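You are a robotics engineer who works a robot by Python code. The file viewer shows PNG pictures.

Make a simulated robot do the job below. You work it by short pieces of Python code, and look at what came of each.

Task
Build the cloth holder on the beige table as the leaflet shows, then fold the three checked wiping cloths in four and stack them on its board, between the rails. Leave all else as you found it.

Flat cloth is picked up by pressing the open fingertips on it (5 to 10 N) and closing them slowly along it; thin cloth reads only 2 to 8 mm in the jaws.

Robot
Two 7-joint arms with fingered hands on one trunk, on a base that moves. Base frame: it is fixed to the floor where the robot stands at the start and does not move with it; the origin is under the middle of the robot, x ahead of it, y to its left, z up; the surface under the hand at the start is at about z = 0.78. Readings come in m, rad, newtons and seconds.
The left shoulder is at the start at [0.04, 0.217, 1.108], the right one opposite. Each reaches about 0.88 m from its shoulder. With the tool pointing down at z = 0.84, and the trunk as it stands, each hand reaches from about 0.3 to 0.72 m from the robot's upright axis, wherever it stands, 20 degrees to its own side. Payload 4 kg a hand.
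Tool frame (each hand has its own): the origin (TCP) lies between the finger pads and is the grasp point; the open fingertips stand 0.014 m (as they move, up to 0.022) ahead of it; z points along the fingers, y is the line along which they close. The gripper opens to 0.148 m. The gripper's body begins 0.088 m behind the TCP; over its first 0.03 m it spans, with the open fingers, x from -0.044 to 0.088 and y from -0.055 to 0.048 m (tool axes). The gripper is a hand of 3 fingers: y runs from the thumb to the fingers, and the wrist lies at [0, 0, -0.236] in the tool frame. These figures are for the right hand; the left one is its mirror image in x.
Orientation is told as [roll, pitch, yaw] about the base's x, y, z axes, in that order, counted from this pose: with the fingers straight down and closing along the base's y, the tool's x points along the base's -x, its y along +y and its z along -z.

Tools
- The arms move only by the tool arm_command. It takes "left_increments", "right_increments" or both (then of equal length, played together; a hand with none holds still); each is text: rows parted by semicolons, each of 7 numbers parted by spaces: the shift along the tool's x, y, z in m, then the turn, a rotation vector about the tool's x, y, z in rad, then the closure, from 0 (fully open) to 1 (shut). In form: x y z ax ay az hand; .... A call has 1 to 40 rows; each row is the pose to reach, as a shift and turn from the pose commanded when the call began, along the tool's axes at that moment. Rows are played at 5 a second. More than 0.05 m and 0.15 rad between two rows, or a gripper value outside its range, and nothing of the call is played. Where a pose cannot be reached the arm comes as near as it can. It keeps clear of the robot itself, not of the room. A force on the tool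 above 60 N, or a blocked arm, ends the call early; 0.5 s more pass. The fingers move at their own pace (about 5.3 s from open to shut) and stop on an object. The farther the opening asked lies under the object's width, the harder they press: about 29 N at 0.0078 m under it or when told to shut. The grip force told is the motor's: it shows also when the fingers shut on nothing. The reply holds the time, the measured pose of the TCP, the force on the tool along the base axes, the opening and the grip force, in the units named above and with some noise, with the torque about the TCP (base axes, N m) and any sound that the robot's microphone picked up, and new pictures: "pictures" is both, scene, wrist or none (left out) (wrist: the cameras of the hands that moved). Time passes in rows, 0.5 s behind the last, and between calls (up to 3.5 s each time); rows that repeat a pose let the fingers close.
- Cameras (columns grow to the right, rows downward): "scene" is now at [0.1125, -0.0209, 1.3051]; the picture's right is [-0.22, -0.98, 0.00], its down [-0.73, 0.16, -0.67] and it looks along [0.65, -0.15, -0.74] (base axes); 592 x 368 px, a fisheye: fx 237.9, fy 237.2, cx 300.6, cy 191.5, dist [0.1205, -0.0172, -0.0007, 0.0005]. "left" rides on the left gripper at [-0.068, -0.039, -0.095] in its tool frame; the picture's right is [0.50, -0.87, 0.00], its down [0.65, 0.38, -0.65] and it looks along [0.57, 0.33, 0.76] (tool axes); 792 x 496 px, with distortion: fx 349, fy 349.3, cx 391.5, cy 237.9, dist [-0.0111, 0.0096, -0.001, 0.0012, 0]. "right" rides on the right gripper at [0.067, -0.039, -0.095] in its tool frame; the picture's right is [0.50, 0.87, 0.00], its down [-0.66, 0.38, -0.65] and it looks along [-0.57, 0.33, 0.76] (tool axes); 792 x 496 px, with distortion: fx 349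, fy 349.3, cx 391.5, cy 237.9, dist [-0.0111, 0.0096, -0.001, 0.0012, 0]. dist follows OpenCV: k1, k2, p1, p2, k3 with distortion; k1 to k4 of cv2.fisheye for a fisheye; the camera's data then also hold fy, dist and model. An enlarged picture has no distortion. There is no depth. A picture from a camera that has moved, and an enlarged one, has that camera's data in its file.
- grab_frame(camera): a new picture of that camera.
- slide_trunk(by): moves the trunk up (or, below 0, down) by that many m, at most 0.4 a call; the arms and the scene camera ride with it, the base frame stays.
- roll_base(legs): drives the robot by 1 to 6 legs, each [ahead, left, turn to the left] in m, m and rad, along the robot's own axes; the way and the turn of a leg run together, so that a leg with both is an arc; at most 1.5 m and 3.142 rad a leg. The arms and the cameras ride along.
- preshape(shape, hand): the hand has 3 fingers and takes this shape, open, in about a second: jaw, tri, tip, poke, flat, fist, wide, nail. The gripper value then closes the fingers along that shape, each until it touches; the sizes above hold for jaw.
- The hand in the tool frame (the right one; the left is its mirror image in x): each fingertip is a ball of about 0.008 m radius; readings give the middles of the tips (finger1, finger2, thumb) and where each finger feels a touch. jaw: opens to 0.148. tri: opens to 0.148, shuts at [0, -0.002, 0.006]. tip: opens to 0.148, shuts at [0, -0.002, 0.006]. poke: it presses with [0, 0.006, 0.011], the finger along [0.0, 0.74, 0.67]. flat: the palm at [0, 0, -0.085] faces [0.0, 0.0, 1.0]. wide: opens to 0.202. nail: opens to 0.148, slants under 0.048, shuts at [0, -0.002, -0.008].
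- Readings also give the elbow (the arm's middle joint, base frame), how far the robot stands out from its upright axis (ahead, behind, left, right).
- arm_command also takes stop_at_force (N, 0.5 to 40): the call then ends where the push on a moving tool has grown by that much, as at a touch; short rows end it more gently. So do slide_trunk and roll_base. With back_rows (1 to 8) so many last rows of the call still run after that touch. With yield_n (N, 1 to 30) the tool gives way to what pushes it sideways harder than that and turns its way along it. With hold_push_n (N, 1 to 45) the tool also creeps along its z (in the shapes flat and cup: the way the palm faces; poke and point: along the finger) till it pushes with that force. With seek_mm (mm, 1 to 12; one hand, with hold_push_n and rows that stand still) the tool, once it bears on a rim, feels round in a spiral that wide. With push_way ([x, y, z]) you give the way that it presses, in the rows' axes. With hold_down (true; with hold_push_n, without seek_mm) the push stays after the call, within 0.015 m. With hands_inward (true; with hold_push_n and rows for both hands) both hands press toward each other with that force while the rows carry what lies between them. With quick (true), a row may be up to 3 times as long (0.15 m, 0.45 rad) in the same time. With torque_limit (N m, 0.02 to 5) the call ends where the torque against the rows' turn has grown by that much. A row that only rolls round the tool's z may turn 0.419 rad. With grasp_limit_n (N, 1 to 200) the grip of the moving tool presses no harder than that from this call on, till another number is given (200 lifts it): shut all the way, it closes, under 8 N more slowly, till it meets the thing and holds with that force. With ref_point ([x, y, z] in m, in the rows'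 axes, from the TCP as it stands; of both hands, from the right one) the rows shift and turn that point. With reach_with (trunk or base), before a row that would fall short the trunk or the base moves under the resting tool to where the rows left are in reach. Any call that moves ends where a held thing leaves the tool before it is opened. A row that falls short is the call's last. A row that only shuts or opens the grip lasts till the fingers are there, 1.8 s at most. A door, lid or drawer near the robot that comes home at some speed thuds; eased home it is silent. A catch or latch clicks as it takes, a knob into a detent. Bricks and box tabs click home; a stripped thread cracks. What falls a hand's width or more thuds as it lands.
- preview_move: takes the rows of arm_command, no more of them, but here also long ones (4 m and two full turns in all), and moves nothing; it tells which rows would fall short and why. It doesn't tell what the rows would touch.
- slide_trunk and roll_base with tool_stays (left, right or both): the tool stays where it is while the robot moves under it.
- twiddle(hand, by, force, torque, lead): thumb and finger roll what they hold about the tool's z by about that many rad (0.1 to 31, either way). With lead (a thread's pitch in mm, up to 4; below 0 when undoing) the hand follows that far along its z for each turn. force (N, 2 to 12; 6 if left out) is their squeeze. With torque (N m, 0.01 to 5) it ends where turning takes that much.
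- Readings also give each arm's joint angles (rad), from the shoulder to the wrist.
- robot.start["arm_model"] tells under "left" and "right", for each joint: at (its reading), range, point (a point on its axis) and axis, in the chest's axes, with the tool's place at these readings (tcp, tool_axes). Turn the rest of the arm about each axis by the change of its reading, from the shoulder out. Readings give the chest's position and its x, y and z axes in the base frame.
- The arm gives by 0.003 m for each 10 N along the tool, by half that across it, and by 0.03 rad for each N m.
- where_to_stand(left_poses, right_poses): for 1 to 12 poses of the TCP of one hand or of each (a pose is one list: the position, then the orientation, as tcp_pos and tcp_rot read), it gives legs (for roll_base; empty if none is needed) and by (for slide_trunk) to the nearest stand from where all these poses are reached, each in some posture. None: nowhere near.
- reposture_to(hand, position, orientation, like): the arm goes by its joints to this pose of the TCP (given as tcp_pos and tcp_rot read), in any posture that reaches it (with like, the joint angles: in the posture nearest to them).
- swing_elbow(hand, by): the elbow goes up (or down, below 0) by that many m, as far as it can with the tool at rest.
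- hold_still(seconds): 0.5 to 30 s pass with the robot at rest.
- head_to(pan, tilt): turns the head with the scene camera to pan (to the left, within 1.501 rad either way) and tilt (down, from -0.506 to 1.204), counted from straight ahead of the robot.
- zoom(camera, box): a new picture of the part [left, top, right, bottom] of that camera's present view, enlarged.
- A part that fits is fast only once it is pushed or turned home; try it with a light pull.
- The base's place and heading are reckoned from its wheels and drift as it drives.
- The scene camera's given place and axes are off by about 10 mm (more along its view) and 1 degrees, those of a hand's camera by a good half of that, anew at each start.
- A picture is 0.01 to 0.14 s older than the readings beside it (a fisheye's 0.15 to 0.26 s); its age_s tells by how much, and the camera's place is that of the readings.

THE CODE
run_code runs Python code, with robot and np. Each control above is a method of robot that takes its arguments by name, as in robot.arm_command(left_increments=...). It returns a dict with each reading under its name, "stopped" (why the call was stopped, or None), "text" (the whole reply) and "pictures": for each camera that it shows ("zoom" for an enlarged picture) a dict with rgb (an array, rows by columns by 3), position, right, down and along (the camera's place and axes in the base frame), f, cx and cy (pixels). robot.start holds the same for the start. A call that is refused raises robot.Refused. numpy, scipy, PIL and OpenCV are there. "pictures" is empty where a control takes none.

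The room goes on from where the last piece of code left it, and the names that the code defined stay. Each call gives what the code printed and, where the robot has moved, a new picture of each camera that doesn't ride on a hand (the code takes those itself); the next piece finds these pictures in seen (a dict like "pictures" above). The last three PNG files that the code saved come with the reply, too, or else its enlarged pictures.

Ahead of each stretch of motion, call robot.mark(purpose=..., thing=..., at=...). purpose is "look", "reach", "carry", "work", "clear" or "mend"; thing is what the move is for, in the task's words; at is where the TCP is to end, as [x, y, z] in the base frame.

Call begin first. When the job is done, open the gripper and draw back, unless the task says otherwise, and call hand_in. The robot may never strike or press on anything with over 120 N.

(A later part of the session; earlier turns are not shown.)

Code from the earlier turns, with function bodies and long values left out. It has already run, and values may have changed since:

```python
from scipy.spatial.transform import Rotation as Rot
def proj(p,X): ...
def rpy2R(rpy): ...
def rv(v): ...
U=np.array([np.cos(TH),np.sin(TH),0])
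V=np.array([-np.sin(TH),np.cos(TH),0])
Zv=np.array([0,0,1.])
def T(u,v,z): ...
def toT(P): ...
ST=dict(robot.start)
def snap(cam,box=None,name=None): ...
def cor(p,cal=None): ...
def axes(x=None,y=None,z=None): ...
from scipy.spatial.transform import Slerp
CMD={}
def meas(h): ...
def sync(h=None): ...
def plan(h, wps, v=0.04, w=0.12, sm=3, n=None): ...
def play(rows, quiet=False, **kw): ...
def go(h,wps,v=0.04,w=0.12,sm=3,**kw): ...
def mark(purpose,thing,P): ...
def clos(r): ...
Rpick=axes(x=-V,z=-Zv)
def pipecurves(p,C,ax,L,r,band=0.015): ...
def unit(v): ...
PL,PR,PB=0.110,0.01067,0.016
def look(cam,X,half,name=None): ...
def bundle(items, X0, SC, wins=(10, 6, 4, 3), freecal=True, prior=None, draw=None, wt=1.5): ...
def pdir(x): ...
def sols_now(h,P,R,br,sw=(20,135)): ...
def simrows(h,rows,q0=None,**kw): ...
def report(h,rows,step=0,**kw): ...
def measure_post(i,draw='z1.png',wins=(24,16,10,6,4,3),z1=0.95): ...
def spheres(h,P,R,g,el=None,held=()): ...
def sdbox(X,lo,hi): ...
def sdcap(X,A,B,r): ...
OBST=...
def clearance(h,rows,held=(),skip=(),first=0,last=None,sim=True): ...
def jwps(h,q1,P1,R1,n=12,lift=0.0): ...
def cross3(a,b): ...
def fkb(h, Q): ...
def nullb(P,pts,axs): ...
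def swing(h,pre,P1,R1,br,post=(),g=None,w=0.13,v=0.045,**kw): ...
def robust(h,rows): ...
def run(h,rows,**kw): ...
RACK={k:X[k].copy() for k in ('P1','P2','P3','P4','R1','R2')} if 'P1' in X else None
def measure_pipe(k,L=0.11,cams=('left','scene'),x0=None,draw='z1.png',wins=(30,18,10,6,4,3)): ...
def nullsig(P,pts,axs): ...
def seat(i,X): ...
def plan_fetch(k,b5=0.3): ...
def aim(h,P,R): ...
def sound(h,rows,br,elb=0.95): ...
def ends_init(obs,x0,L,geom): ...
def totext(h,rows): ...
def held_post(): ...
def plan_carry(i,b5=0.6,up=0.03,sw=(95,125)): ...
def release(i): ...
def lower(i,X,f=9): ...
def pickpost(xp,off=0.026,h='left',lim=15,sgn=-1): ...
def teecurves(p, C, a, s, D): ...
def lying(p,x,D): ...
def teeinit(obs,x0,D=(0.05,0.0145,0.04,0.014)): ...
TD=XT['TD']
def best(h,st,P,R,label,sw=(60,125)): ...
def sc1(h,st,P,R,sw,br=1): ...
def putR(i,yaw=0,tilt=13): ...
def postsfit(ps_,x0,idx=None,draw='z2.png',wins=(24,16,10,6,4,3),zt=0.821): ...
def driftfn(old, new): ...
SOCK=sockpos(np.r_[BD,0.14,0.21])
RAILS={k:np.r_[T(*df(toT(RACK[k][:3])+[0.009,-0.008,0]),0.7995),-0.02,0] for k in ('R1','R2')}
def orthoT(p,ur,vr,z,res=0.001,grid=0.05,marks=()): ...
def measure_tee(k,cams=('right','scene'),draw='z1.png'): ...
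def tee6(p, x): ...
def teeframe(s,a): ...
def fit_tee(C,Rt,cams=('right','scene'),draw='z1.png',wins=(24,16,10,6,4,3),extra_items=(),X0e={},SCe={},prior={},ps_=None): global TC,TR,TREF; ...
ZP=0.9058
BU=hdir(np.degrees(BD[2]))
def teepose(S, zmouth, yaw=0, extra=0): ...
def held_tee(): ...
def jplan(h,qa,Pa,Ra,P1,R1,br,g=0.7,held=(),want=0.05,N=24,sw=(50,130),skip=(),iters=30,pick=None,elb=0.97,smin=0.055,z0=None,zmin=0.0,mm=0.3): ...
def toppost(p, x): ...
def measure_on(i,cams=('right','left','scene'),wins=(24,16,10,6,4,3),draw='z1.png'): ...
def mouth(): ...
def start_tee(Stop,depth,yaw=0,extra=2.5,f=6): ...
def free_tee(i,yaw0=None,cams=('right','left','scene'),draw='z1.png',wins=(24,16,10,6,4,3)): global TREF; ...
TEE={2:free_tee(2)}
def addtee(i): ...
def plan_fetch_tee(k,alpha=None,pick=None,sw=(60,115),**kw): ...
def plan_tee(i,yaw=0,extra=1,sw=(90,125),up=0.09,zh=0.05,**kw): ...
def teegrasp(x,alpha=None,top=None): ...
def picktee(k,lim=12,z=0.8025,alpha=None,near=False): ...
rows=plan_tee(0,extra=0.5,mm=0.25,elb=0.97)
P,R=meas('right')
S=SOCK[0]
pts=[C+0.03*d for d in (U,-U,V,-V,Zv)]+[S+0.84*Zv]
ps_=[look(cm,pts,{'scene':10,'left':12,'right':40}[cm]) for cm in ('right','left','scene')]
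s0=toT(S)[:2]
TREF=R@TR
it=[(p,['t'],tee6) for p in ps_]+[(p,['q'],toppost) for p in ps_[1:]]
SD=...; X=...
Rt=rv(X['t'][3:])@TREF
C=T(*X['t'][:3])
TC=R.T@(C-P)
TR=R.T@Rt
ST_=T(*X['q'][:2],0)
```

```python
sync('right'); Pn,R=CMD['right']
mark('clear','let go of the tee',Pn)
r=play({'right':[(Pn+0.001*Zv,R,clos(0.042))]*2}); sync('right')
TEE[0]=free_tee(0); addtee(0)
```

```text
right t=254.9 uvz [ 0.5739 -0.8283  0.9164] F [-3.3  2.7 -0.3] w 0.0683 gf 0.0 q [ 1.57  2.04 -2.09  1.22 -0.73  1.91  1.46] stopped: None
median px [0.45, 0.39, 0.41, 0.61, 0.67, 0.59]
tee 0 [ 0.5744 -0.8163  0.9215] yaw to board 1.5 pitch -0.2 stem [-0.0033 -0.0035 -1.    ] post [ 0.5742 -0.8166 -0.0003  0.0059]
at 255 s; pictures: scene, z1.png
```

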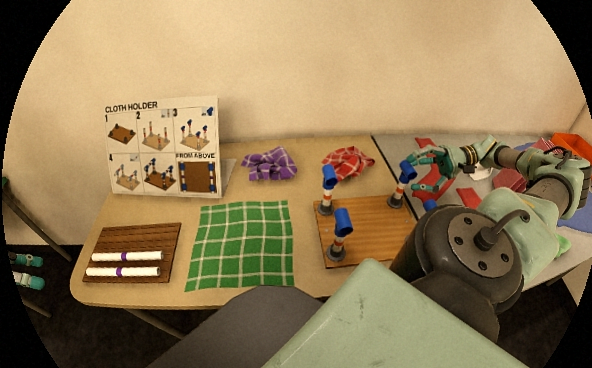

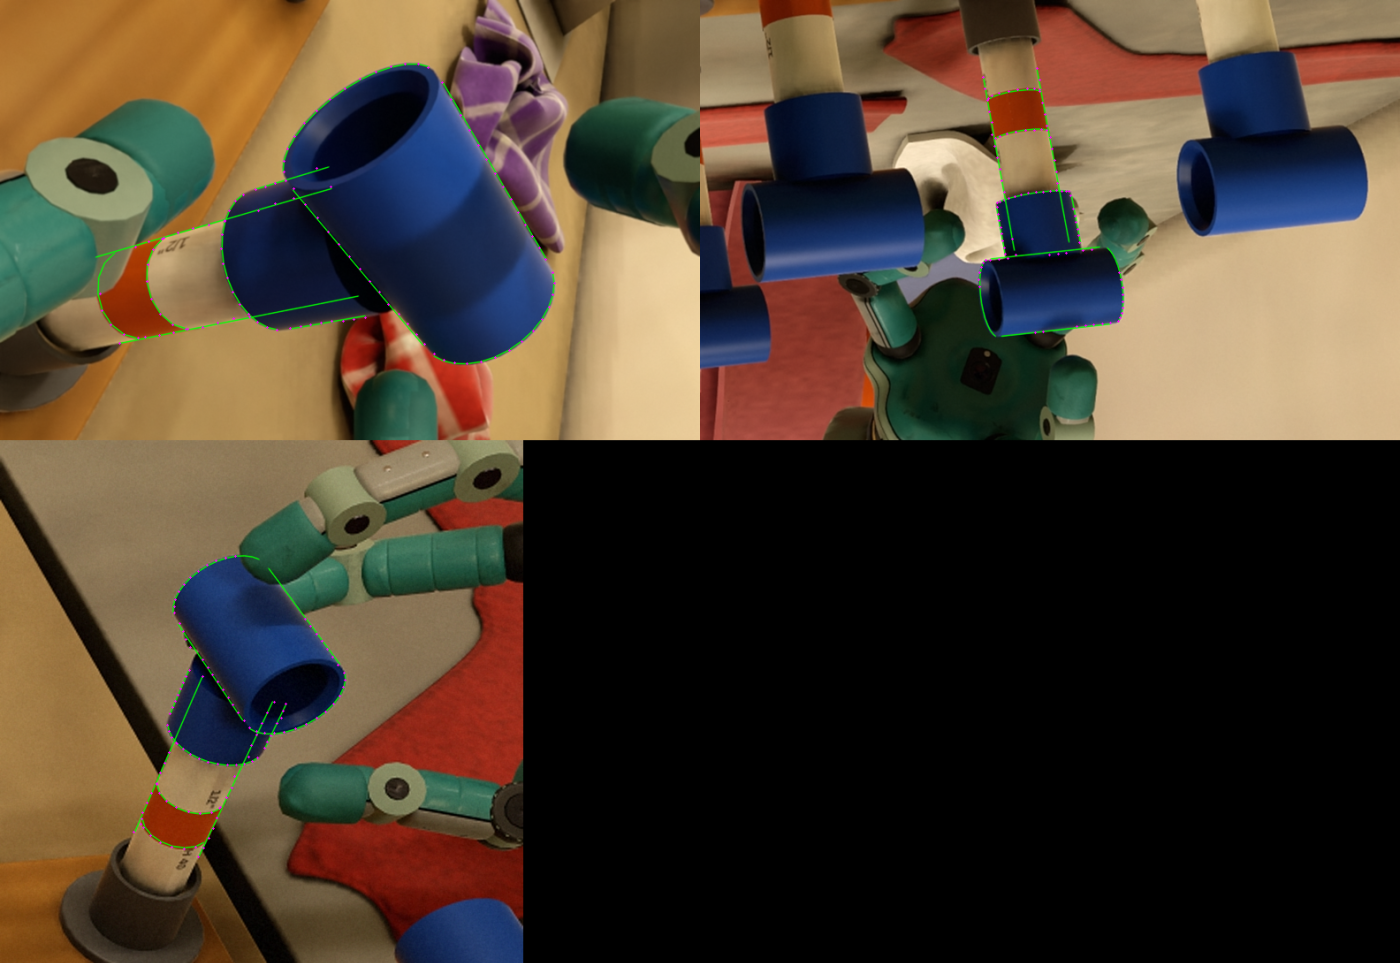

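```python
print(RAILS,RACK); print(toT(Rpick[:,0]),toT(Rpick[:,1]),toT(Rpick[:,2])); print(OBST.keys())
look('scene',[T(0.38,-0.2,0.8),T(0.56,0.08,0.8)],15,'z1.png');
```

```text
{'R1': array([ 0.4507,  0.0396,  0.7995, -0.02  ,  0.    ]), 'R2': array([ 0.4072,  0.0287,  0.7995, -0.02  ,  0.    ])} {'P1': array([ 0.5153,  0.1276,  0.8006, -0.0071,  0.0015]), 'P2': array([ 0.4718,  0.1173,  0.8006, -0.0057,  0.0002]), 'P3': array([ 0.5464, -0.0043,  0.8007, -0.0063,  0.    ]), 'P4': array([ 0.5029, -0.0145,  0.8007, -0.0031, -0.0042]), 'R1': array([ 0.4437,  0.0411,  0.8009, -0.0081,  0.0005]), 'R2': array([ 0.4   ,  0.0307,  0.8009, -0.0088,  0.0021])}
[-0. -1.  0.] [-1. -0.  0.] [ 0.  0. -1.]
dict_keys(['table', 'grey', 'wall', 'leaflet', 'rack', 'board', 'heaps', 'post0', 'post1', 'post2', 'post3', 'tee2', 'tee3', 'tee1', 'tee0'])
at 255 s; pictures: z1.png
```

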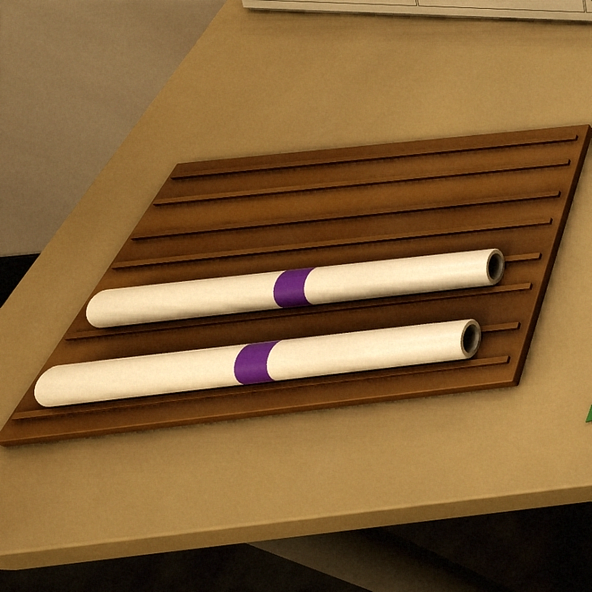

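```python
for k in TEE: print(k,toT(TEE[k][0]),toT(TEE[k][1][:,0]))
print(ST['left_joint angles'],toT(CMD['left'][0]),[np.round(toT(CMD['left'][1][:,i]),2) for i in range(3)],toT(ST['left_elbow']))
```

```text
2 [ 0.5683 -0.6066  0.9217] [ 0.9998  0.0185 -0.0051]
3 [ 0.4292 -0.6091  0.9218] [ 0.9998  0.0184 -0.0046]
1 [ 0.4306 -0.8186  0.9217] [ 0.9999  0.0101 -0.0011]
0 [ 0.5744 -0.8163  0.9215] [ 0.9992  0.0391 -0.0035]
[2.135, 0.85, -2.199, 1.655, -1.066, 1.501, -0.038] [ 0.254  -0.0407  1.0016] [array([ 0.52, -0.67,  0.52]), array([-0.84, -0.52,  0.16]), array([ 0.17, -0.52, -0.84])] [-0.0602  0.0374  1.245 ]
at 255 s; pictures: none, as the robot has not moved
```

```python
RL=0.219
RX={}
for k,c0 in (('R1',(0.45,-0.06)),('R2',(0.405,-0.06))):
    x0=np.r_[T(c0[0],c0[1],0.7995),0,0]
    RACK[k]=x0.copy()
p=look('scene',[T(0.38,-0.2,0.8),T(0.48,0.08,0.8),T(0.48,-0.2,0.8),T(0.38,0.08,0.8)],10,'z2.png')
print(p['rgb'].shape)
for k in ('R1','R2'): print(proj(cor(p),[RACK[k][:3]+s*V*RL/2 for s in (1,0,-1)]))
```

```text
(592, 592, 3)
[[194.7608 258.4121]
 [349.6831 245.1118]
 [500.2121 232.1887]]
[[154.0697 319.2842]
 [318.9833 304.251 ]
 [478.9418 289.6695]]
at 255 s; pictures: z2.png
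```

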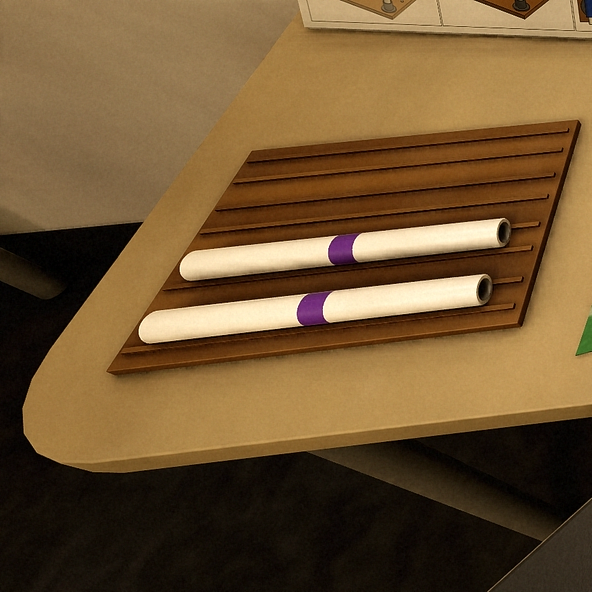

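```python
def rl(p,x,L): return pipecurves(p,T(*x[:3]),pdir(x),L[0],PR,PB)
X,SD=bundle([(p,[k,'L'],rl) for k in ('R1','R2')],{'R1':[0.447,-0.057,0.7995,0,0],'R2':[0.403,-0.06,0.7995,0,0],'L':[0.224]},{'R1':[1e-3]*3+[0.01]*2,'R2':[1e-3]*3+[0.01]*2,'L':[1e-3]},freecal=False,wins=(16,10,6,4,3),draw='z1.png',prior={k:(np.r_[0.43,-0.06,0.7995,0,0],[0.05,0.05,0.0005,0.05,0.002]) for k in ('R1','R2')})
print(X,SD)
```

```text
median px [0.23, 0.32]
{'R1': array([ 0.4467, -0.0631,  0.7996, -0.0263, -0.0001]), 'R2': array([ 0.402 , -0.0642,  0.7996, -0.0258,  0.0001]), 'L': array([0.2181]), ('scene', 254.9): array([ 0.0004, -0.0006,  0.0005, -0.    ,  0.0001,  0.0001])} {'R1': array([0.0014, 0.0016, 0.0005, 0.0025, 0.0018]), 'R2': array([0.0013, 0.0015, 0.0005, 0.0023, 0.0018]), 'L': array([0.0007]), ('scene', 254.9): array([0.0015, 0.0015, 0.0015, 0.0005, 0.0005, 0.0005])}
at 255 s; pictures: z1.png
```

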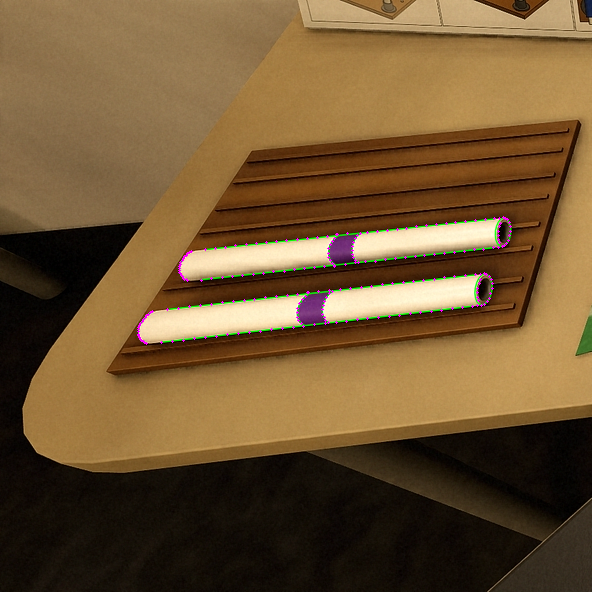

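```python
RL=0.2185; RX={k:X[k].copy() for k in ('R1','R2')}; DG=0.031
def railgrasp(x):
    d=pdir(x); R=axes(x=-d,z=-Zv); n=-R[:,1]
    Pg=T(*x[:3])-(RL/2-DG)*d-0.005*n; Pg[2]=0.8025; return Pg,R
def plan_fetch_rail(k,pre,**kw):
    Pg,Rg=railgrasp(RX[k]); Ph=Pg+0.05*Zv
    rows=swing('right',pre,Ph+0.05*Zv-0.02*V,Rg,1,post=[(Ph,Rg,None,0.025)],g=clos(0.033),want=0.05,zmin=0.89,w=0.14,**kw)
    print(clearance('right',rows,first=3)); robust('right',rows); mark('reach','purple rail',Pg); return rows
Pg,Rg=railgrasp(RX['R1']); print(toT(Pg))
Q,E,s,M=sols_now('right',Pg,Rg,1,(30,140))
for q,m,e,s_ in list(zip(Q,M,E,s))[::max(1,len(Q)//7)]: print('   ',np.round(q,2),round(m,2),np.round(toT(e),2),round(s_))
Ri=axes(x=BU,z=-Zv)
for uu,vv in ((0.79,-0.815),(0.63,-0.815),(0.79,-0.605),(0.625,-0.605)):
    Q,E,s,M=sols_now('right',T(uu,vv,0.925),Ri,1,(30,140)); print(uu,vv)
    for q,m,e,s_ in list(zip(Q,M,E,s))[::max(1,len(Q)//4)]: print('   ',np.round(q,2),round(m,2),np.round(toT(e),2),round(s_))
```

```text
[ 0.4438 -0.1415  0.8025]
    [ 0.99 -0.05 -0.8   1.28  2.69  2.7   0.42] 0.16 [ 0.43 -0.4   0.94] 36
    [ 1.27  0.11 -1.35  1.28 -2.6   2.05  1.12] 0.27 [ 0.49 -0.42  1.02] 72
    [ 1.38  0.12 -1.54  1.28 -2.34  1.85  1.26] 0.52 [ 0.5  -0.42  1.05] 84
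    [ 1.49  0.11 -1.73  1.28 -2.1   1.67  1.36] 0.52 [ 0.5  -0.41  1.09] 96
    [ 1.6   0.09 -1.92  1.28 -1.87  1.48  1.42] 0.49 [ 0.5  -0.4   1.12] 108
    [ 1.7   0.04 -2.1   1.28 -1.64  1.31  1.45] 0.44 [ 0.48 -0.39  1.15] 120
    [ 1.79 -0.02 -2.28  1.28 -1.4   1.15  1.44] 0.28 [ 0.47 -0.38  1.18] 132
0.79 -0.815
    [-1.01  1.76  0.95  0.93 -2.06  1.91 -1.97] 0.14 [ 0.51 -0.85  1.16] 96
    [-0.66  1.9   0.22  0.93 -1.57  1.64 -1.91] 0.49 [ 0.51 -0.83  1.2 ] 120
    [ 0.88  1.16 -0.01  0.93  2.59  2.84 -2.81] 0.03 [ 0.53 -0.81  1.05] 36
    [ 1.45  1.4  -1.24  0.93 -2.46  2.15 -2.1 ] 0.4 [ 0.52 -0.85  1.12] 78
    [ 2.27  1.35 -2.43  0.93 -1.94  1.84 -1.94] 0.13 [ 0.51 -0.85  1.17] 102
0.63 -0.815
    [ 2.33  1.88 -1.93  1.8  -2.77  2.6  -2.01] 0.09 [ 0.41 -0.94  1.06] 66
    [ 1.59  1.85 -1.45  1.8  -2.27  2.11 -1.65] 0.6 [ 0.39 -0.96  1.12] 84
    [ 0.93  1.92 -1.06  1.8  -1.92  1.72 -1.48] 0.64 [ 0.39 -0.95  1.19] 102
    [ 0.49  2.05 -0.88  1.8  -1.6   1.38 -1.42] 0.52 [ 0.39 -0.93  1.26] 120
    [ 0.17  2.19 -0.84  1.8  -1.28  1.09 -1.47] 0.38 [ 0.41 -0.88  1.31] 138
0.79 -0.605
    [-1.13  2.07  0.92  1.13 -1.81  1.73 -1.44] 0.02 [ 0.56 -0.75  1.19] 108
    [-0.91  2.22  0.37  1.13 -1.32  1.44 -1.44] 0.24 [ 0.55 -0.73  1.24] 132
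    [ 1.49  1.12 -1.28  1.13 -2.46  2.18 -1.65] 0.4 [ 0.56 -0.76  1.11] 78
    [ 1.93  1.1  -2.05  1.13 -1.93  1.81 -1.46] 0.52 [ 0.56 -0.76  1.17] 102
0.625 -0.605
    [-1.12  1.72  1.19  1.97 -2.13  1.96 -0.98] 0.04 [ 0.51 -0.86  1.15] 90
    [-0.45  1.9   0.32  1.97 -1.82  1.58 -0.85] 0.55 [ 0.5  -0.85  1.22] 108
    [-0.36  2.12  0.02  1.97 -1.53  1.23 -0.82] 0.45 [ 0.49 -0.81  1.29] 126
    [ 0.71  1.27 -0.37  1.97 -2.75  2.64 -1.44] 0.11 [ 0.52 -0.84  1.05] 66
    [ 1.51  1.43 -1.37  1.97 -2.25  2.11 -1.05] 0.55 [ 0.51 -0.86  1.12] 84
at 255 s; pictures: none, as the robot has not moved
```

```python
P,R=CMD['right']; pre=[(P-0.03*R[:,2]+0.01*Zv,R,None,0.02),(P-0.05*R[:,2]+0.08*Zv,R,None)]
rows=plan_fetch_rail('R1',pre,sw=(80,115),elb=1.03)
report('right',rows,step=3); print(sound('right',rows,1))
```

```text
jplan cost 1.1 end err 0.0044 0.000 clear 0.050 sig 0.057 [ 1.67  0.19 -1.67  1.42 -2.04  1.82  1.34]
{'n': 29, 'q': array([ 1.58,  0.13, -1.69,  1.34, -2.08,  1.75,  1.35]), 'margin': 0.47, 'j': 3, 'err': 0.002, 'elbz': 1.106, 'elb': array([ 0.5 , -0.41,  1.12]), 'dq': 0.13, 'tcpz': 0.853}
{'rack': (0.027, 28, 'tip'), 'tee0': (0.032, 3, 'tip'), 'tee2': (0.051, 12, 'dip'), 'post0': (0.052, 3, 'tip'), 'leaflet': (0.055, 18, 'palm'), 'table': (0.058, 28, 'tip')}
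   0.12 0.02 [ 1.6   0.13 -1.73  1.34 -2.03  1.71  1.37] 0.48 3 0.0019 1.094 0.13
   -0.12 0.02 [ 1.56  0.13 -1.66  1.34 -2.12  1.79  1.34] 0.47 3 0.002 1.112 0.13
   0 0.005 [ 1.58  0.13 -1.69  1.34 -2.08  1.75  1.35] 0.47 3 0.0002 1.106 0.13
   0 0.05 [ 1.58  0.13 -1.69  1.34 -2.08  1.75  1.35] 0.47 3 0.0004 1.106 0.13
0 [ 1.57  2.04 -2.09  1.21 -0.73  1.91  1.45] tcp [ 0.574 -0.829  0.917] el [ 0.33 -0.99  1.11]
3 [ 1.47  2.05 -1.92  1.1  -0.85  2.14  1.4 ] tcp [ 0.573 -0.865  0.969] el [ 0.32 -0.99  1.13]
6 [ 1.35  1.88 -1.61  1.1  -1.    2.28  1.42] tcp [ 0.609 -0.792  1.024] el [ 0.38 -0.96  1.14]
9 [ 1.4   1.59 -1.43  1.18 -1.19  2.29  1.46] tcp [ 0.628 -0.66   1.032] el [ 0.47 -0.9   1.12]
12 [ 1.48  1.34 -1.37  1.33 -1.36  2.18  1.51] tcp [ 0.614 -0.54   1.016] el [ 0.53 -0.83  1.12]
15 [ 1.53  1.12 -1.37  1.49 -1.53  2.02  1.56] tcp [ 0.587 -0.443  0.988] el [ 0.56 -0.76  1.12]
18 [ 1.57  0.88 -1.42  1.59 -1.71  1.9   1.55] tcp [ 0.556 -0.355  0.958] el [ 0.58 -0.67  1.13]
21 [ 1.61  0.6  -1.52  1.59 -1.89  1.84  1.49] tcp [ 0.515 -0.264  0.931] el [ 0.57 -0.57  1.14]
24 [ 1.66  0.24 -1.65  1.47 -2.03  1.82  1.38] tcp [ 0.455 -0.174  0.904] el [ 0.53 -0.45  1.15]
27 [ 1.58  0.13 -1.69  1.34 -2.08  1.76  1.35] tcp [ 0.444 -0.142  0.854] el [ 0.5  -0.41  1.12]
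28 [ 1.58  0.13 -1.69  1.34 -2.08  1.75  1.35] tcp [ 0.444 -0.141  0.853] el [ 0.5  -0.41  1.12]
True
at 255 s; pictures: none, as the robot has not moved
```

```python
r=run('right',rows); sync('right')
def measure_rail(k,cams=('right','scene'),draw='z1.png'):
    x0=RX[k]; d=pdir(x0); C=T(*x0[:3]); ps_=[look(cm,[C-d*RL/2,C+d*(RL/2 if cm!='right' else 0.02)],{'scene':14,'left':50,'right':50}[cm]) for cm in cams]
    X,SD=bundle([(p,['p'],lambda p,x:rl(p,x,[RL])) for p in ps_],{'p':x0},{'p':[1e-3]*3+[0.01]*2},freecal=False,draw=draw,wins=(24,16,10,6,4,3),prior={'p':(np.r_[x0[:2],0.7995,x0[3],0],[0.004,0.004,0.001,0.01,0.003])})
    print(k,X['p'],SD['p'],'change',X['p']-x0); RX[k]=X['p']; return ps_
ps_=measure_rail('R1'); snap('right',None,'z2.png');
```

```text
off by right 0.0032 0.005
right t=261.3 uvz [ 0.4419 -0.1405  0.8501] F [-0.3 -0.2 -0.1] w 0.0508 gf 0.1 q [ 1.57  0.13 -1.68  1.35 -2.1   1.77  1.35] stopped: None
elbow [ 0.506 -0.414  1.118]
median px [0.55, 0.26]
R1 [ 0.4454 -0.0625  0.8001 -0.0257 -0.0007] [0.0005 0.0005 0.0005 0.0013 0.0019] change [-0.0013  0.0006  0.0005  0.0005 -0.0006]
at 261 s; pictures: scene, z1.png, z2.png
```

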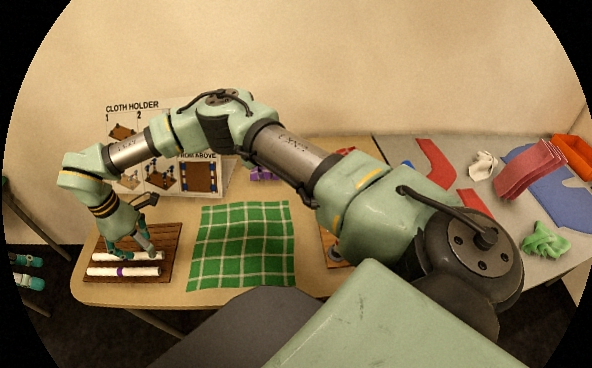

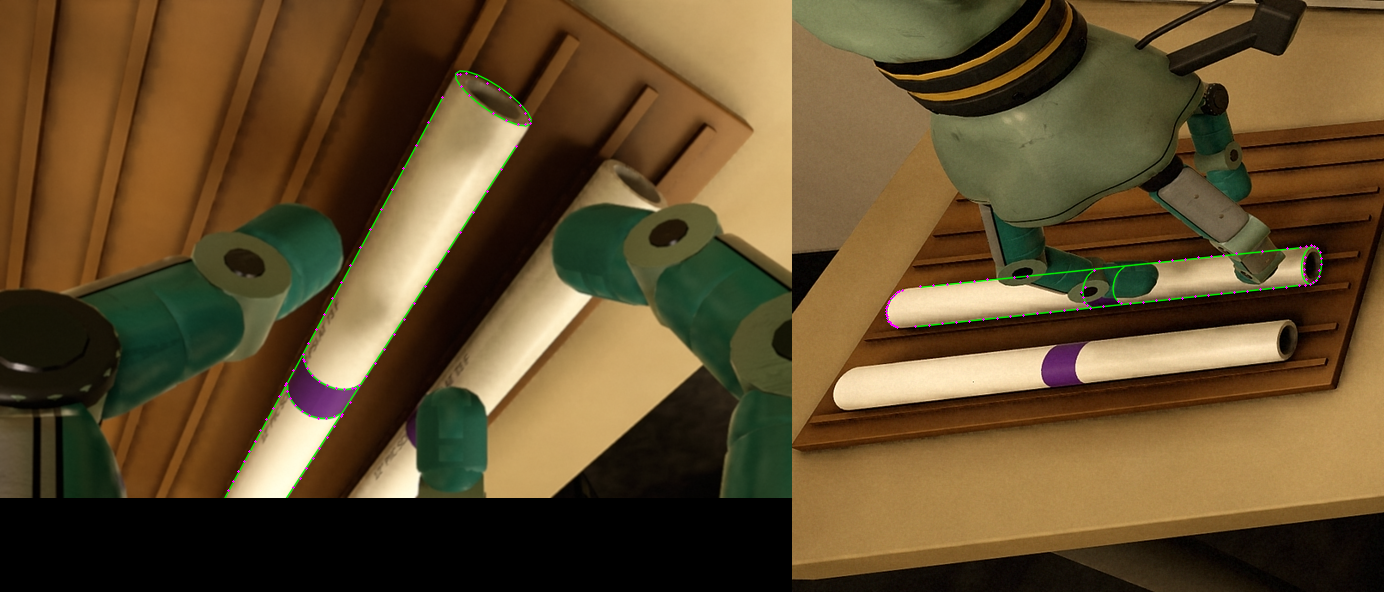

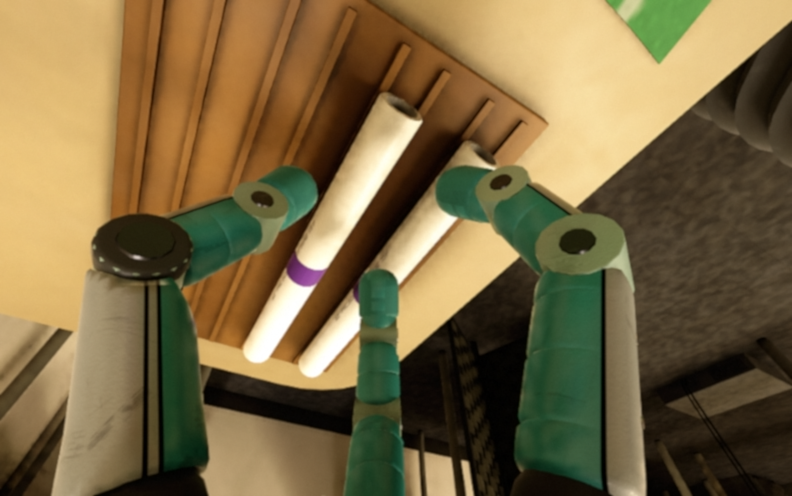

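```python
def pickrail(k,lim=15):
    h='right'; Pg,R=railgrasp(RX[k]); n=-R[:,1]
    r=go(h,[(Pg+0.025*Zv,R,None,0.012),(Pg,R,clos(0.032),0.012)],sm=1,stop_at_force=6)
    if r['stopped']: raise RuntimeError('touch')
    P2=Pg-0.002*n
    r=play({h:[(P2,R,clos(0.028)),(P2,R,clos(0.025)),(P2,R,1.0),(P2,R,1.0)]},grasp_limit_n=lim); print(ST[h+'_fingertips'],ST[h+'_touch'])
    return P2,R
P2,R=pickrail('R1'); snap('right',None,'z2.png');
```

```text
right t=263.8 uvz [ 0.4428 -0.1409  0.8033] F [-0.5 -0.5  0.9] w 0.0482 gf 0.1 q [ 1.48  0.13 -1.7   1.33 -2.14  1.7   1.38] stopped: None
right t=265.9 uvz [ 0.4415 -0.1418  0.8023] F [-0.1  0.3  1.2] w 0.0304 gf 15.5 q [ 1.48  0.13 -1.7   1.34 -2.14  1.69  1.38] stopped: None
[[0.0085, 0.0086, 0.0011], [-0.0088, 0.0098, 0.0011], [-0.0001, -0.0212, 0.0058]] [[0.0081, 0.0041, 0.0008], [-0.0094, 0.0043, 0.0008], [0.0005, -0.0187, 0.0043]]
at 266 s; pictures: scene, z2.png
```

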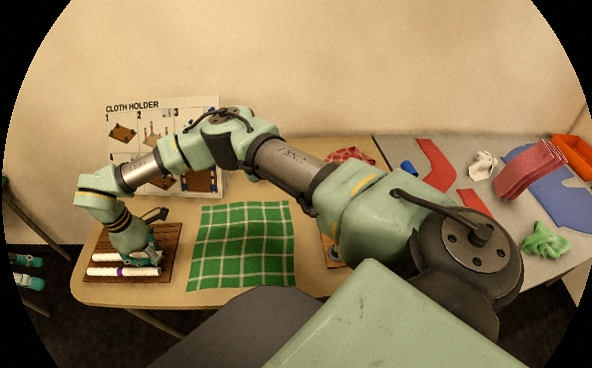

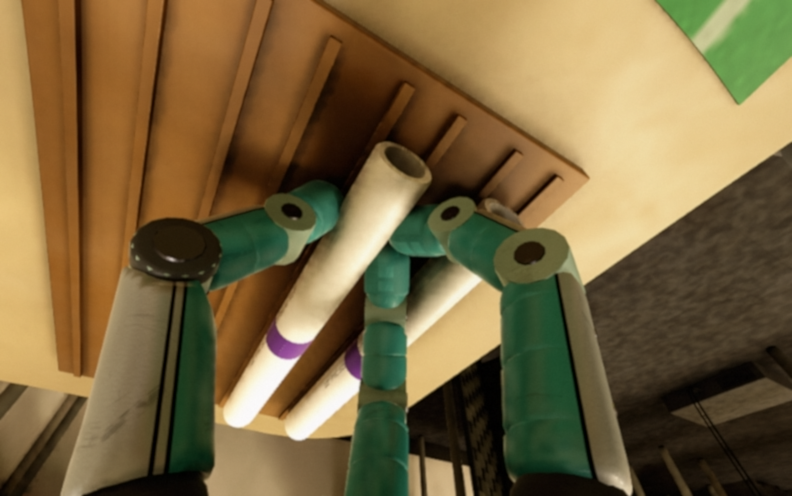

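```python
mark('carry','purple rail',T(0.63,-0.816,0.925))
r=go('right',[(P2+0.01*Zv,R,None,0.006),(P2+0.04*Zv,R,None,0.015)],sm=1); sync('right')
print(ST['right_fingertips'],ST['right_touch'],ST['right_wrist_torque'])
snap('right',None,'z2.png'); look('scene',[T(0.38,-0.2,0.8),T(0.48,0.08,0.86),T(0.48,-0.2,0.86),T(0.38,0.08,0.8)],10,'z1.png');
```

```text
right t=267.6 uvz [ 0.441  -0.1425  0.8416] F [-0.2 -0.2 -0.8] w 0.03 gf 14.5 q [ 1.55  0.14 -1.68  1.37 -2.11  1.75  1.37] stopped: None
[[0.0088, 0.0092, -0.0002], [-0.0088, 0.0089, 0.0015], [-0.0001, -0.0212, 0.0058]] [[0.0078, 0.0026, 0.0012], [-0.0085, 0.0043, 0.001], [-0.0005, -0.0168, 0.0056]] [-0.02, -0.04, 0.0]
at 268 s; pictures: scene, z2.png, z1.png
```

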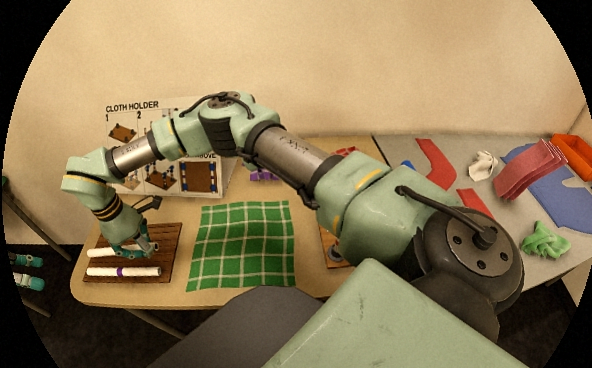

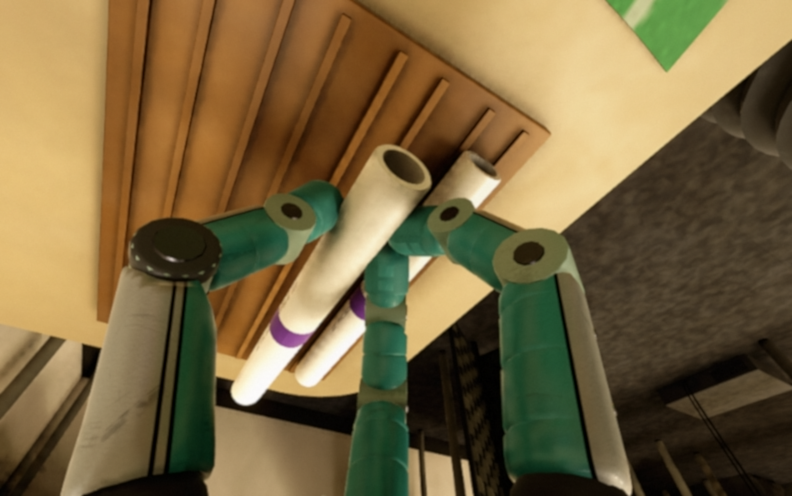

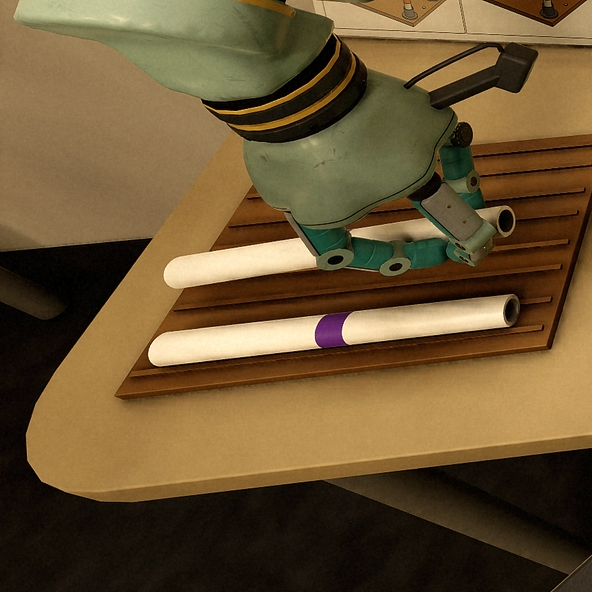

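```python
def railw(x,P=None,R=None):
    if P is None: P,R=meas('right')
    C=P+R@x[:3]; d=R@unit([1,x[3],x[4]]); return C+d*RL/2,C-d*RL/2   # rear, tip
def railfn(p,x):
    P=np.array(p['st']['right_tcp_pos']); R=rpy2R(p['st']['right_tcp_rot'])
    return pipecurves(p,P+R@x[:3],R@unit([1,x[3],x[4]]),RL,PR,PB)
def fit_rail(x0,cams=('right','scene'),wins=(24,16,10,6,4,3),draw='z1.png'):
    global RH
    e=railw(x0); ps_=[look(cm,list(e),{'scene':14,'left':25,'right':45}[cm]) for cm in cams]
    X,SD=bundle([(p,['r'],railfn) for p in ps_],{'r':x0},{'r':[1e-3]*3+[0.01]*2},freecal=False,wins=wins,draw=draw)
    RH=X['r']; e=railw(RH); print('in hand',RH,'sd',SD['r'],'rear',toT(e[0]),'tip',toT(e[1])); return ps_
pr=snap('right'); psn=look('scene',[T(0.38,-0.2,0.8),T(0.48,0.08,0.86),T(0.48,-0.2,0.86),T(0.38,0.08,0.8)],10)
x0=ends_init([(pr,0,np.array([405,167])),(pr,1,np.array([246,391])),(psn,0,np.array([506,221])),(psn,1,np.array([176,273]))],np.array([-0.078,-0.007,0.01,0,-0.1]),RL,lambda x:[e[None] for e in railw(x)])
print(x0); ps_=fit_rail(x0)
```

```text
init res [ 0.3 -1.4 -0.   0.6 -2.9 -0.1  0.6  0.2]
[-0.0773 -0.0054  0.0063 -0.0077 -0.0885]
median px [0.49, 0.31]
in hand [-0.0784 -0.0053  0.0084 -0.0072 -0.089 ] sd [0.0005 0.0005 0.0005 0.0013 0.0016] rear [ 0.4481 -0.1727  0.8429] tip [0.44   0.0448 0.8236]
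at 268 s; pictures: z1.png
```

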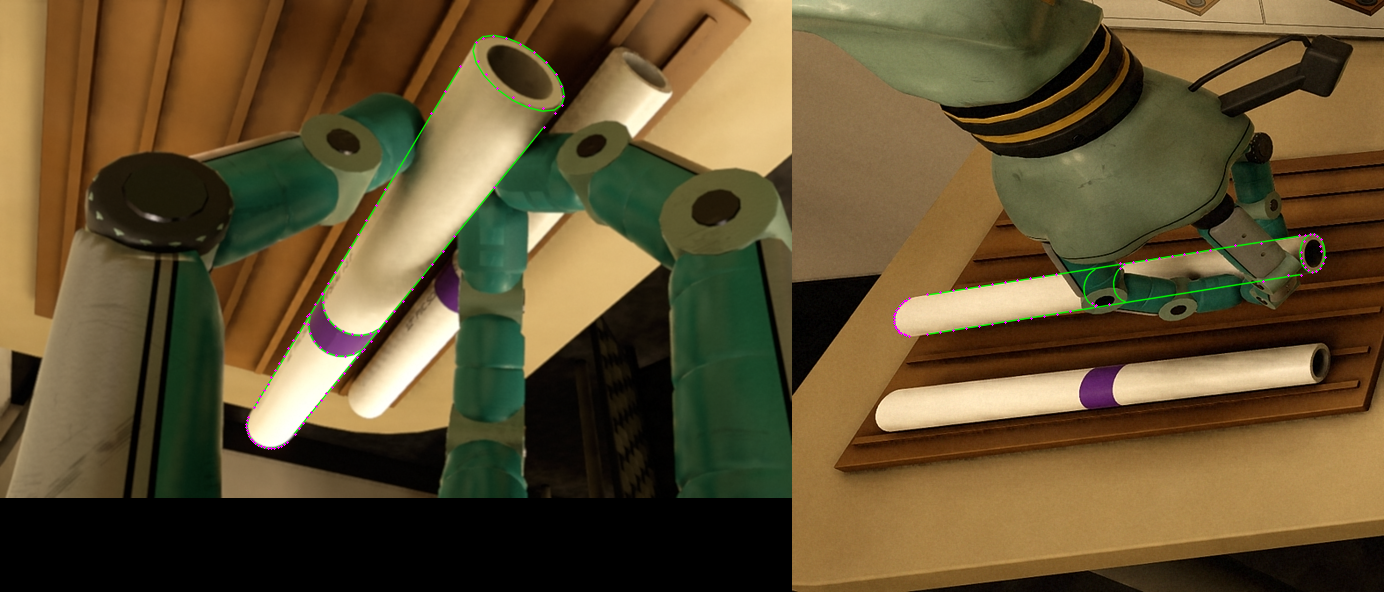

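```python
def railpose(tip,d,x=None):
    x=RH if x is None else x; a=unit([1,x[3],x[4]]); Ra=axes(x=a,y=np.array([0,1.,0])); Rw=axes(x=d,y=np.cross(-Zv,d)); R=Rw@Ra.T
    return tip-R@(x[:3]-a*RL/2),R
def held_rail(): a=unit([1,RH[3],RH[4]]); return [(RH[:3]+a*t,0.013,'rail') for t in np.linspace(-RL/2+0.005,RL/2-0.005,8)]
def boreline(ib,i_f):
    d=unit(TEE[ib][0]-TEE[i_f][0]); return d,TEE[ib][0]+TEE[ib][1][:,0]*TD[0]/2,TEE[i_f][0]+TEE[i_f][1][:,0]*TD[0]/2
def plan_rail(ib,i_f,**kw):
    d,Mb,Mf=boreline(ib,i_f); P1,R1=railpose(Mb+0.012*d,d); P,R=CMD['right']
    rows=swing('right',[(P+0.05*Zv-0.005*V,R,None,0.03)],P1+0.065*Zv+0.005*U,R1,1,post=[(P1+0.02*Zv+0.005*U,R1,None,0.02),(P1,R1,None,0.012)],held=held_rail(),want=0.045,zmin=0.89,w=0.11,v=0.04,**kw)
    print(clearance('right',rows,held_rail(),first=3)); robust('right',rows); mark('carry','purple rail',railpose(Mf-0.02*d,d)[0])
    end=plan('right',[(r_[0],r_[1],None) for r_ in rows]+[(P1-0.18*d,R1,None)],sm=0,w=0.15,v=0.05); print('to the end',report('right',end),clearance('right',end,first=len(end)-1)); return rows
rows=plan_rail(0,1,sw=(75,115),elb=1.05); report('right',rows,step=3); print(sound('right',rows,1))
```

```text
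jplan cost 5.3 end err 0.0041 0.010 clear 0.038 sig 0.036 [ 2.03  1.16 -2.09  0.46 -2.2   2.21 -2.4 ]
{'n': 36, 'q': array([ 1.89,  1.27, -1.98,  0.65, -2.11,  2.05, -2.2 ]), 'margin': 0.46, 'j': 4, 'err': 0.0016, 'elbz': 1.114, 'elb': array([ 0.54, -0.81,  1.15]), 'dq': 0.18, 'tcpz': 0.843}
{'tee0': (-0.005, 35, 'rail'), 'post0': (0.02, 35, 'rail'), 'wall': (0.039, 30, 'cam'), 'leaflet': (0.046, 9, 'cam'), 'tee2': (0.052, 24, 'rail')}
   0.12 0.02 [ 1.91  1.27 -2.04  0.64 -2.07  2.03 -2.2 ] 0.45 3 0.0016 1.125 0.18
   -0.12 0.02 [ 1.86  1.27 -1.93  0.64 -2.15  2.07 -2.21] 0.45 4 0.0016 1.102 0.18
   0 0.005 [ 1.89  1.27 -1.98  0.65 -2.11  2.05 -2.2 ] 0.46 4 0.0002 1.114 0.18
   0 0.05 [ 1.89  1.27 -1.98  0.65 -2.11  2.05 -2.2 ] 0.48 4 0.0014 1.114 0.18
to the end {'n': 27, 'q': array([ 2.08,  1.86, -1.78,  1.75, -2.62,  2.53, -1.97]), 'margin': 0.25, 'j': 5, 'err': 0.0021, 'elbz': 1.08, 'elb': array([ 0.4 , -0.95,  1.08]), 'dq': 0.38, 'tcpz': 0.888} {'tee0': (-0.003, 26, 'tip'), 'post0': (0.019, 26, 'tip')}
0 [ 1.56  0.14 -1.68  1.37 -2.11  1.75  1.37] tcp [ 0.441 -0.143  0.843] el [ 0.51 -0.41  1.11]
3 [ 1.67  0.2  -1.65  1.36 -2.02  1.83  1.24] tcp [ 0.465 -0.152  0.913] el [ 0.52 -0.43  1.16]
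6 [ 1.79  0.35 -1.61  1.21 -1.87  1.91  0.85] tcp [ 0.542 -0.181  0.997] el [ 0.54 -0.48  1.2 ]
9 [ 1.89  0.53 -1.56  1.13 -1.75  1.99  0.42] tcp [ 0.597 -0.237  1.082] el [ 0.56 -0.55  1.23]
12 [ 1.95  0.74 -1.54  1.19 -1.68  2.06  0.01] tcp [ 0.622 -0.315  1.128] el [ 0.57 -0.63  1.23]
15 [ 1.99  0.96 -1.55  1.37 -1.67  2.11 -0.36] tcp [ 0.623 -0.397  1.124] el [ 0.56 -0.71  1.22]
18 [ 2.02  1.16 -1.61  1.56 -1.72  2.14 -0.72] tcp [ 0.616 -0.476  1.087] el [ 0.55 -0.78  1.2 ]
21 [ 2.04  1.31 -1.72  1.64 -1.87  2.18 -1.19] tcp [ 0.634 -0.553  1.031] el [ 0.52 -0.82  1.17]
24 [ 2.03  1.34 -1.86  1.36 -2.03  2.21 -1.69] tcp [ 0.707 -0.632  0.987] el [ 0.52 -0.83  1.17]
27 [ 2.04  1.26 -1.99  0.9  -2.14  2.23 -2.09] tcp [ 0.776 -0.726  0.973] el [ 0.53 -0.81  1.17]
30 [ 2.02  1.19 -2.07  0.5  -2.2   2.2  -2.37] tcp [ 0.803 -0.816  0.976] el [ 0.54 -0.79  1.18]
33 [ 1.9   1.26 -1.99  0.62 -2.12  2.07 -2.23] tcp [ 0.8   -0.818  0.929] el [ 0.54 -0.8   1.16]
35 [ 1.89  1.27 -1.98  0.65 -2.11  2.05 -2.2 ] tcp [ 0.798 -0.818  0.922] el [ 0.54 -0.81  1.15]
True
at 268 s; pictures: none, as the robot has not moved
```

```python
def plan_rail2(ib,i_f,zc=0.985,mid=(0.58,-0.45),fr=0.55):
    d,Mb,Mf=boreline(ib,i_f); P1,R1=railpose(Mb+0.012*d,d); P,R=CMD['right']; sl=Slerp([0,1],Rot.from_matrix(np.array([R,R1])))
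    Pt=toT(P1); wp=[(P+0.06*Zv-0.01*V,R,None,0.03),(T(0.49,-0.26,0.96),sl(0.15).as_matrix(),None),(T(mid[0],mid[1],zc),sl(fr).as_matrix(),None),(T(Pt[0]-0.01,Pt[1]+0.04,zc-0.005),R1,None),(P1+0.035*Zv+0.005*U,R1,None,0.025),(P1,R1,None,0.012)]
    rows=plan('right',wp,v=0.04,w=0.11); print(report('right',rows))
    print(clearance('right',rows,held_rail(),first=3,last=len(rows)-5)); robust('right',rows); mark('carry','purple rail',railpose(Mf-0.02*d,d)[0])
    end=plan('right',[(r_[0],r_[1],None) for r_ in rows]+[(P1-0.18*d,R1,None,0.02)],sm=0,w=0.15,v=0.05); print('to the end',report('right',end),clearance('right',end,first=len(end)-1)); return rows
rows2=plan_rail2(0,1); report('right',rows2,step=3); print(sound('right',rows2,1))
```

```text
{'n': 29, 'q': array([ 1.99,  1.26, -2.2 ,  0.65, -1.96,  1.98, -2.18]), 'margin': 0.31, 'j': 3, 'err': 0.0016, 'elbz': 1.114, 'elb': array([ 0.54, -0.81,  1.16]), 'dq': 0.22, 'tcpz': 0.843}
{'tee0': (0.019, 23, 'rail'), 'tee2': (0.028, 18, 'rail'), 'wall': (0.044, 23, 'cam'), 'post0': (0.049, 23, 'rail'), 'post2': (0.052, 18, 'rail')}
   0.12 0.02 [ 2.01  1.25 -2.27  0.64 -1.9   1.96 -2.17] 0.24 3 0.0016 1.125 0.22
   -0.12 0.02 [ 1.95  1.26 -2.13  0.64 -2.01  2.01 -2.19] 0.38 3 0.0016 1.102 0.22
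   0 0.005 [ 1.99  1.26 -2.2   0.65 -1.96  1.98 -2.18] 0.31 3 0.0002 1.114 0.22
   0 0.05 [ 1.99  1.26 -2.2   0.65 -1.96  1.99 -2.18] 0.31 3 0.0013 1.114 0.22
to the end {'n': 27, 'q': array([ 2.21,  1.87, -1.86,  1.75, -2.75,  2.65, -2.07]), 'margin': 0.12, 'j': 5, 'err': 0.0022, 'elbz': 1.068, 'elb': array([ 0.4 , -0.94,  1.07]), 'dq': 0.28, 'tcpz': 0.888} {'tee0': (-0.003, 26, 'tip'), 'post0': (0.019, 26, 'tip')}
0 [ 1.56  0.14 -1.68  1.37 -2.11  1.75  1.37] tcp [ 0.441 -0.143  0.843] el [ 0.51 -0.41  1.11]
3 [ 1.67  0.22 -1.65  1.49 -2.05  1.84  1.32] tcp [ 0.449 -0.169  0.908] el [ 0.52 -0.44  1.16]
6 [ 1.79  0.51 -1.65  1.74 -1.97  1.88  1.06] tcp [ 0.492 -0.263  0.958] el [ 0.56 -0.54  1.19]
9 [ 1.88  0.8  -1.72  1.89 -1.92  1.89  0.59] tcp [ 0.538 -0.362  0.973] el [ 0.57 -0.64  1.2 ]
12 [ 2.01  1.06 -1.83  1.91 -1.92  1.95 -0.  ] tcp [ 0.588 -0.461  0.984] el [ 0.56 -0.74  1.2 ]
15 [ 2.14  1.25 -1.98  1.76 -2.01  2.07 -0.62] tcp [ 0.65  -0.561  0.983] el [ 0.53 -0.81  1.19]
18 [ 2.26  1.34 -2.12  1.46 -2.14  2.17 -1.28] tcp [ 0.714 -0.661  0.982] el [ 0.51 -0.84  1.18]
21 [ 2.25  1.29 -2.24  0.97 -2.14  2.16 -1.95] tcp [ 0.776 -0.76   0.98 ] el [ 0.52 -0.83  1.19]
24 [ 2.04  1.21 -2.24  0.57 -2.    2.07 -2.26] tcp [ 0.802 -0.817  0.952] el [ 0.54 -0.8   1.18]
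27 [ 1.99  1.26 -2.2   0.65 -1.96  1.99 -2.18] tcp [ 0.798 -0.818  0.923] el [ 0.54 -0.81  1.16]
28 [ 1.99  1.26 -2.2   0.65 -1.96  1.98 -2.18] tcp [ 0.798 -0.818  0.922] el [ 0.54 -0.81  1.16]
True
at 268 s; pictures: none, as the robot has not moved
```

```python
for ib,i_f in ((0,1),(2,3)):
    d,Mb,Mf=boreline(ib,i_f); P1,R1=railpose(Mb+0.012*d,d)
    Q,E,s,M=sols_now('right',P1,R1,1,(40,140)); ok=Q[:,0]>0; print(ib,toT(P1))
    rr_=[(P1-t*d,R1,1.0) for t in np.linspace(0,0.18,19)]
    for q,s_ in list(zip(Q[ok],s[ok]))[::2]:
        try:
            o=simrows('right',rr_,q0=q,start=(P1,R1))
        except TypeError:
            sv=CMD['right']; CMD['right']=(P1,R1); o=simrows('right',rr_,q0=q); CMD['right']=sv
        print('  ',round(s_),np.round(q,2),'->',np.round(o[-1][0],2),np.round(toT(o[-1][2]),2))
```

```text
0 [ 0.7981 -0.8182  0.9225]
   66 [ 1.41  1.24 -1.    0.61 -2.82  2.35 -2.43] -> [ 1.09  1.88 -1.16  1.74 -2.    1.91 -1.61] [ 0.39 -0.95  1.17]
   78 [ 1.57  1.26 -1.35  0.61 -2.54  2.23 -2.33] -> [ 1.47  1.85 -1.4   1.74 -2.21  2.13 -1.7 ] [ 0.4  -0.95  1.14]
   90 [ 1.74  1.26 -1.73  0.61 -2.27  2.12 -2.26] -> [ 1.83  1.84 -1.63  1.74 -2.42  2.34 -1.83] [ 0.4  -0.95  1.1 ]
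   102 [ 1.91  1.24 -2.08  0.61 -2.02  2.01 -2.21] -> [ 2.13  1.86 -1.82  1.74 -2.64  2.55 -1.98] [ 0.4  -0.95  1.08]
   114 [ 2.03  1.21 -2.4   0.61 -1.77  1.91 -2.18] -> [ 2.32  1.88 -1.94  1.74 -2.85  2.74 -2.15] [ 0.41 -0.94  1.06]
2 [ 0.792  -0.6086  0.9228]
   48 [ 1.2   0.94 -0.56  0.96  2.85  2.85 -2.37] -> [ 0.3   0.98  0.08  1.99  2.86  2.86 -1.88] [ 0.48 -0.81  0.94]
   72 [ 1.43  1.05 -1.14  0.96 -2.64  2.36 -1.87] -> [ 1.03  1.41 -0.84  1.94 -2.32  2.29 -1.19] [ 0.51 -0.85  1.1 ]
   84 [ 1.6   1.08 -1.48  0.96 -2.34  2.17 -1.74] -> [ 1.46  1.44 -1.34  1.94 -2.19  2.14 -1.11] [ 0.51 -0.86  1.12]
   96 [ 1.77  1.07 -1.82  0.96 -2.06  2.01 -1.66] -> [ 1.83  1.45 -1.75  1.94 -2.12  2.05 -1.07] [ 0.5  -0.86  1.14]
   108 [ 1.93  1.04 -2.15  0.96 -1.81  1.86 -1.61] -> [ 2.17  1.43 -2.13  1.94 -2.04  1.96 -1.03] [ 0.5  -0.86  1.15]
   120 [ 2.04  0.98 -2.44  0.96 -1.57  1.72 -1.59] -> [ 2.51  1.37 -2.54  1.94 -1.93  1.83 -0.98] [ 0.5  -0.86  1.18]
at 268 s; pictures: none, as the robot has not moved
```

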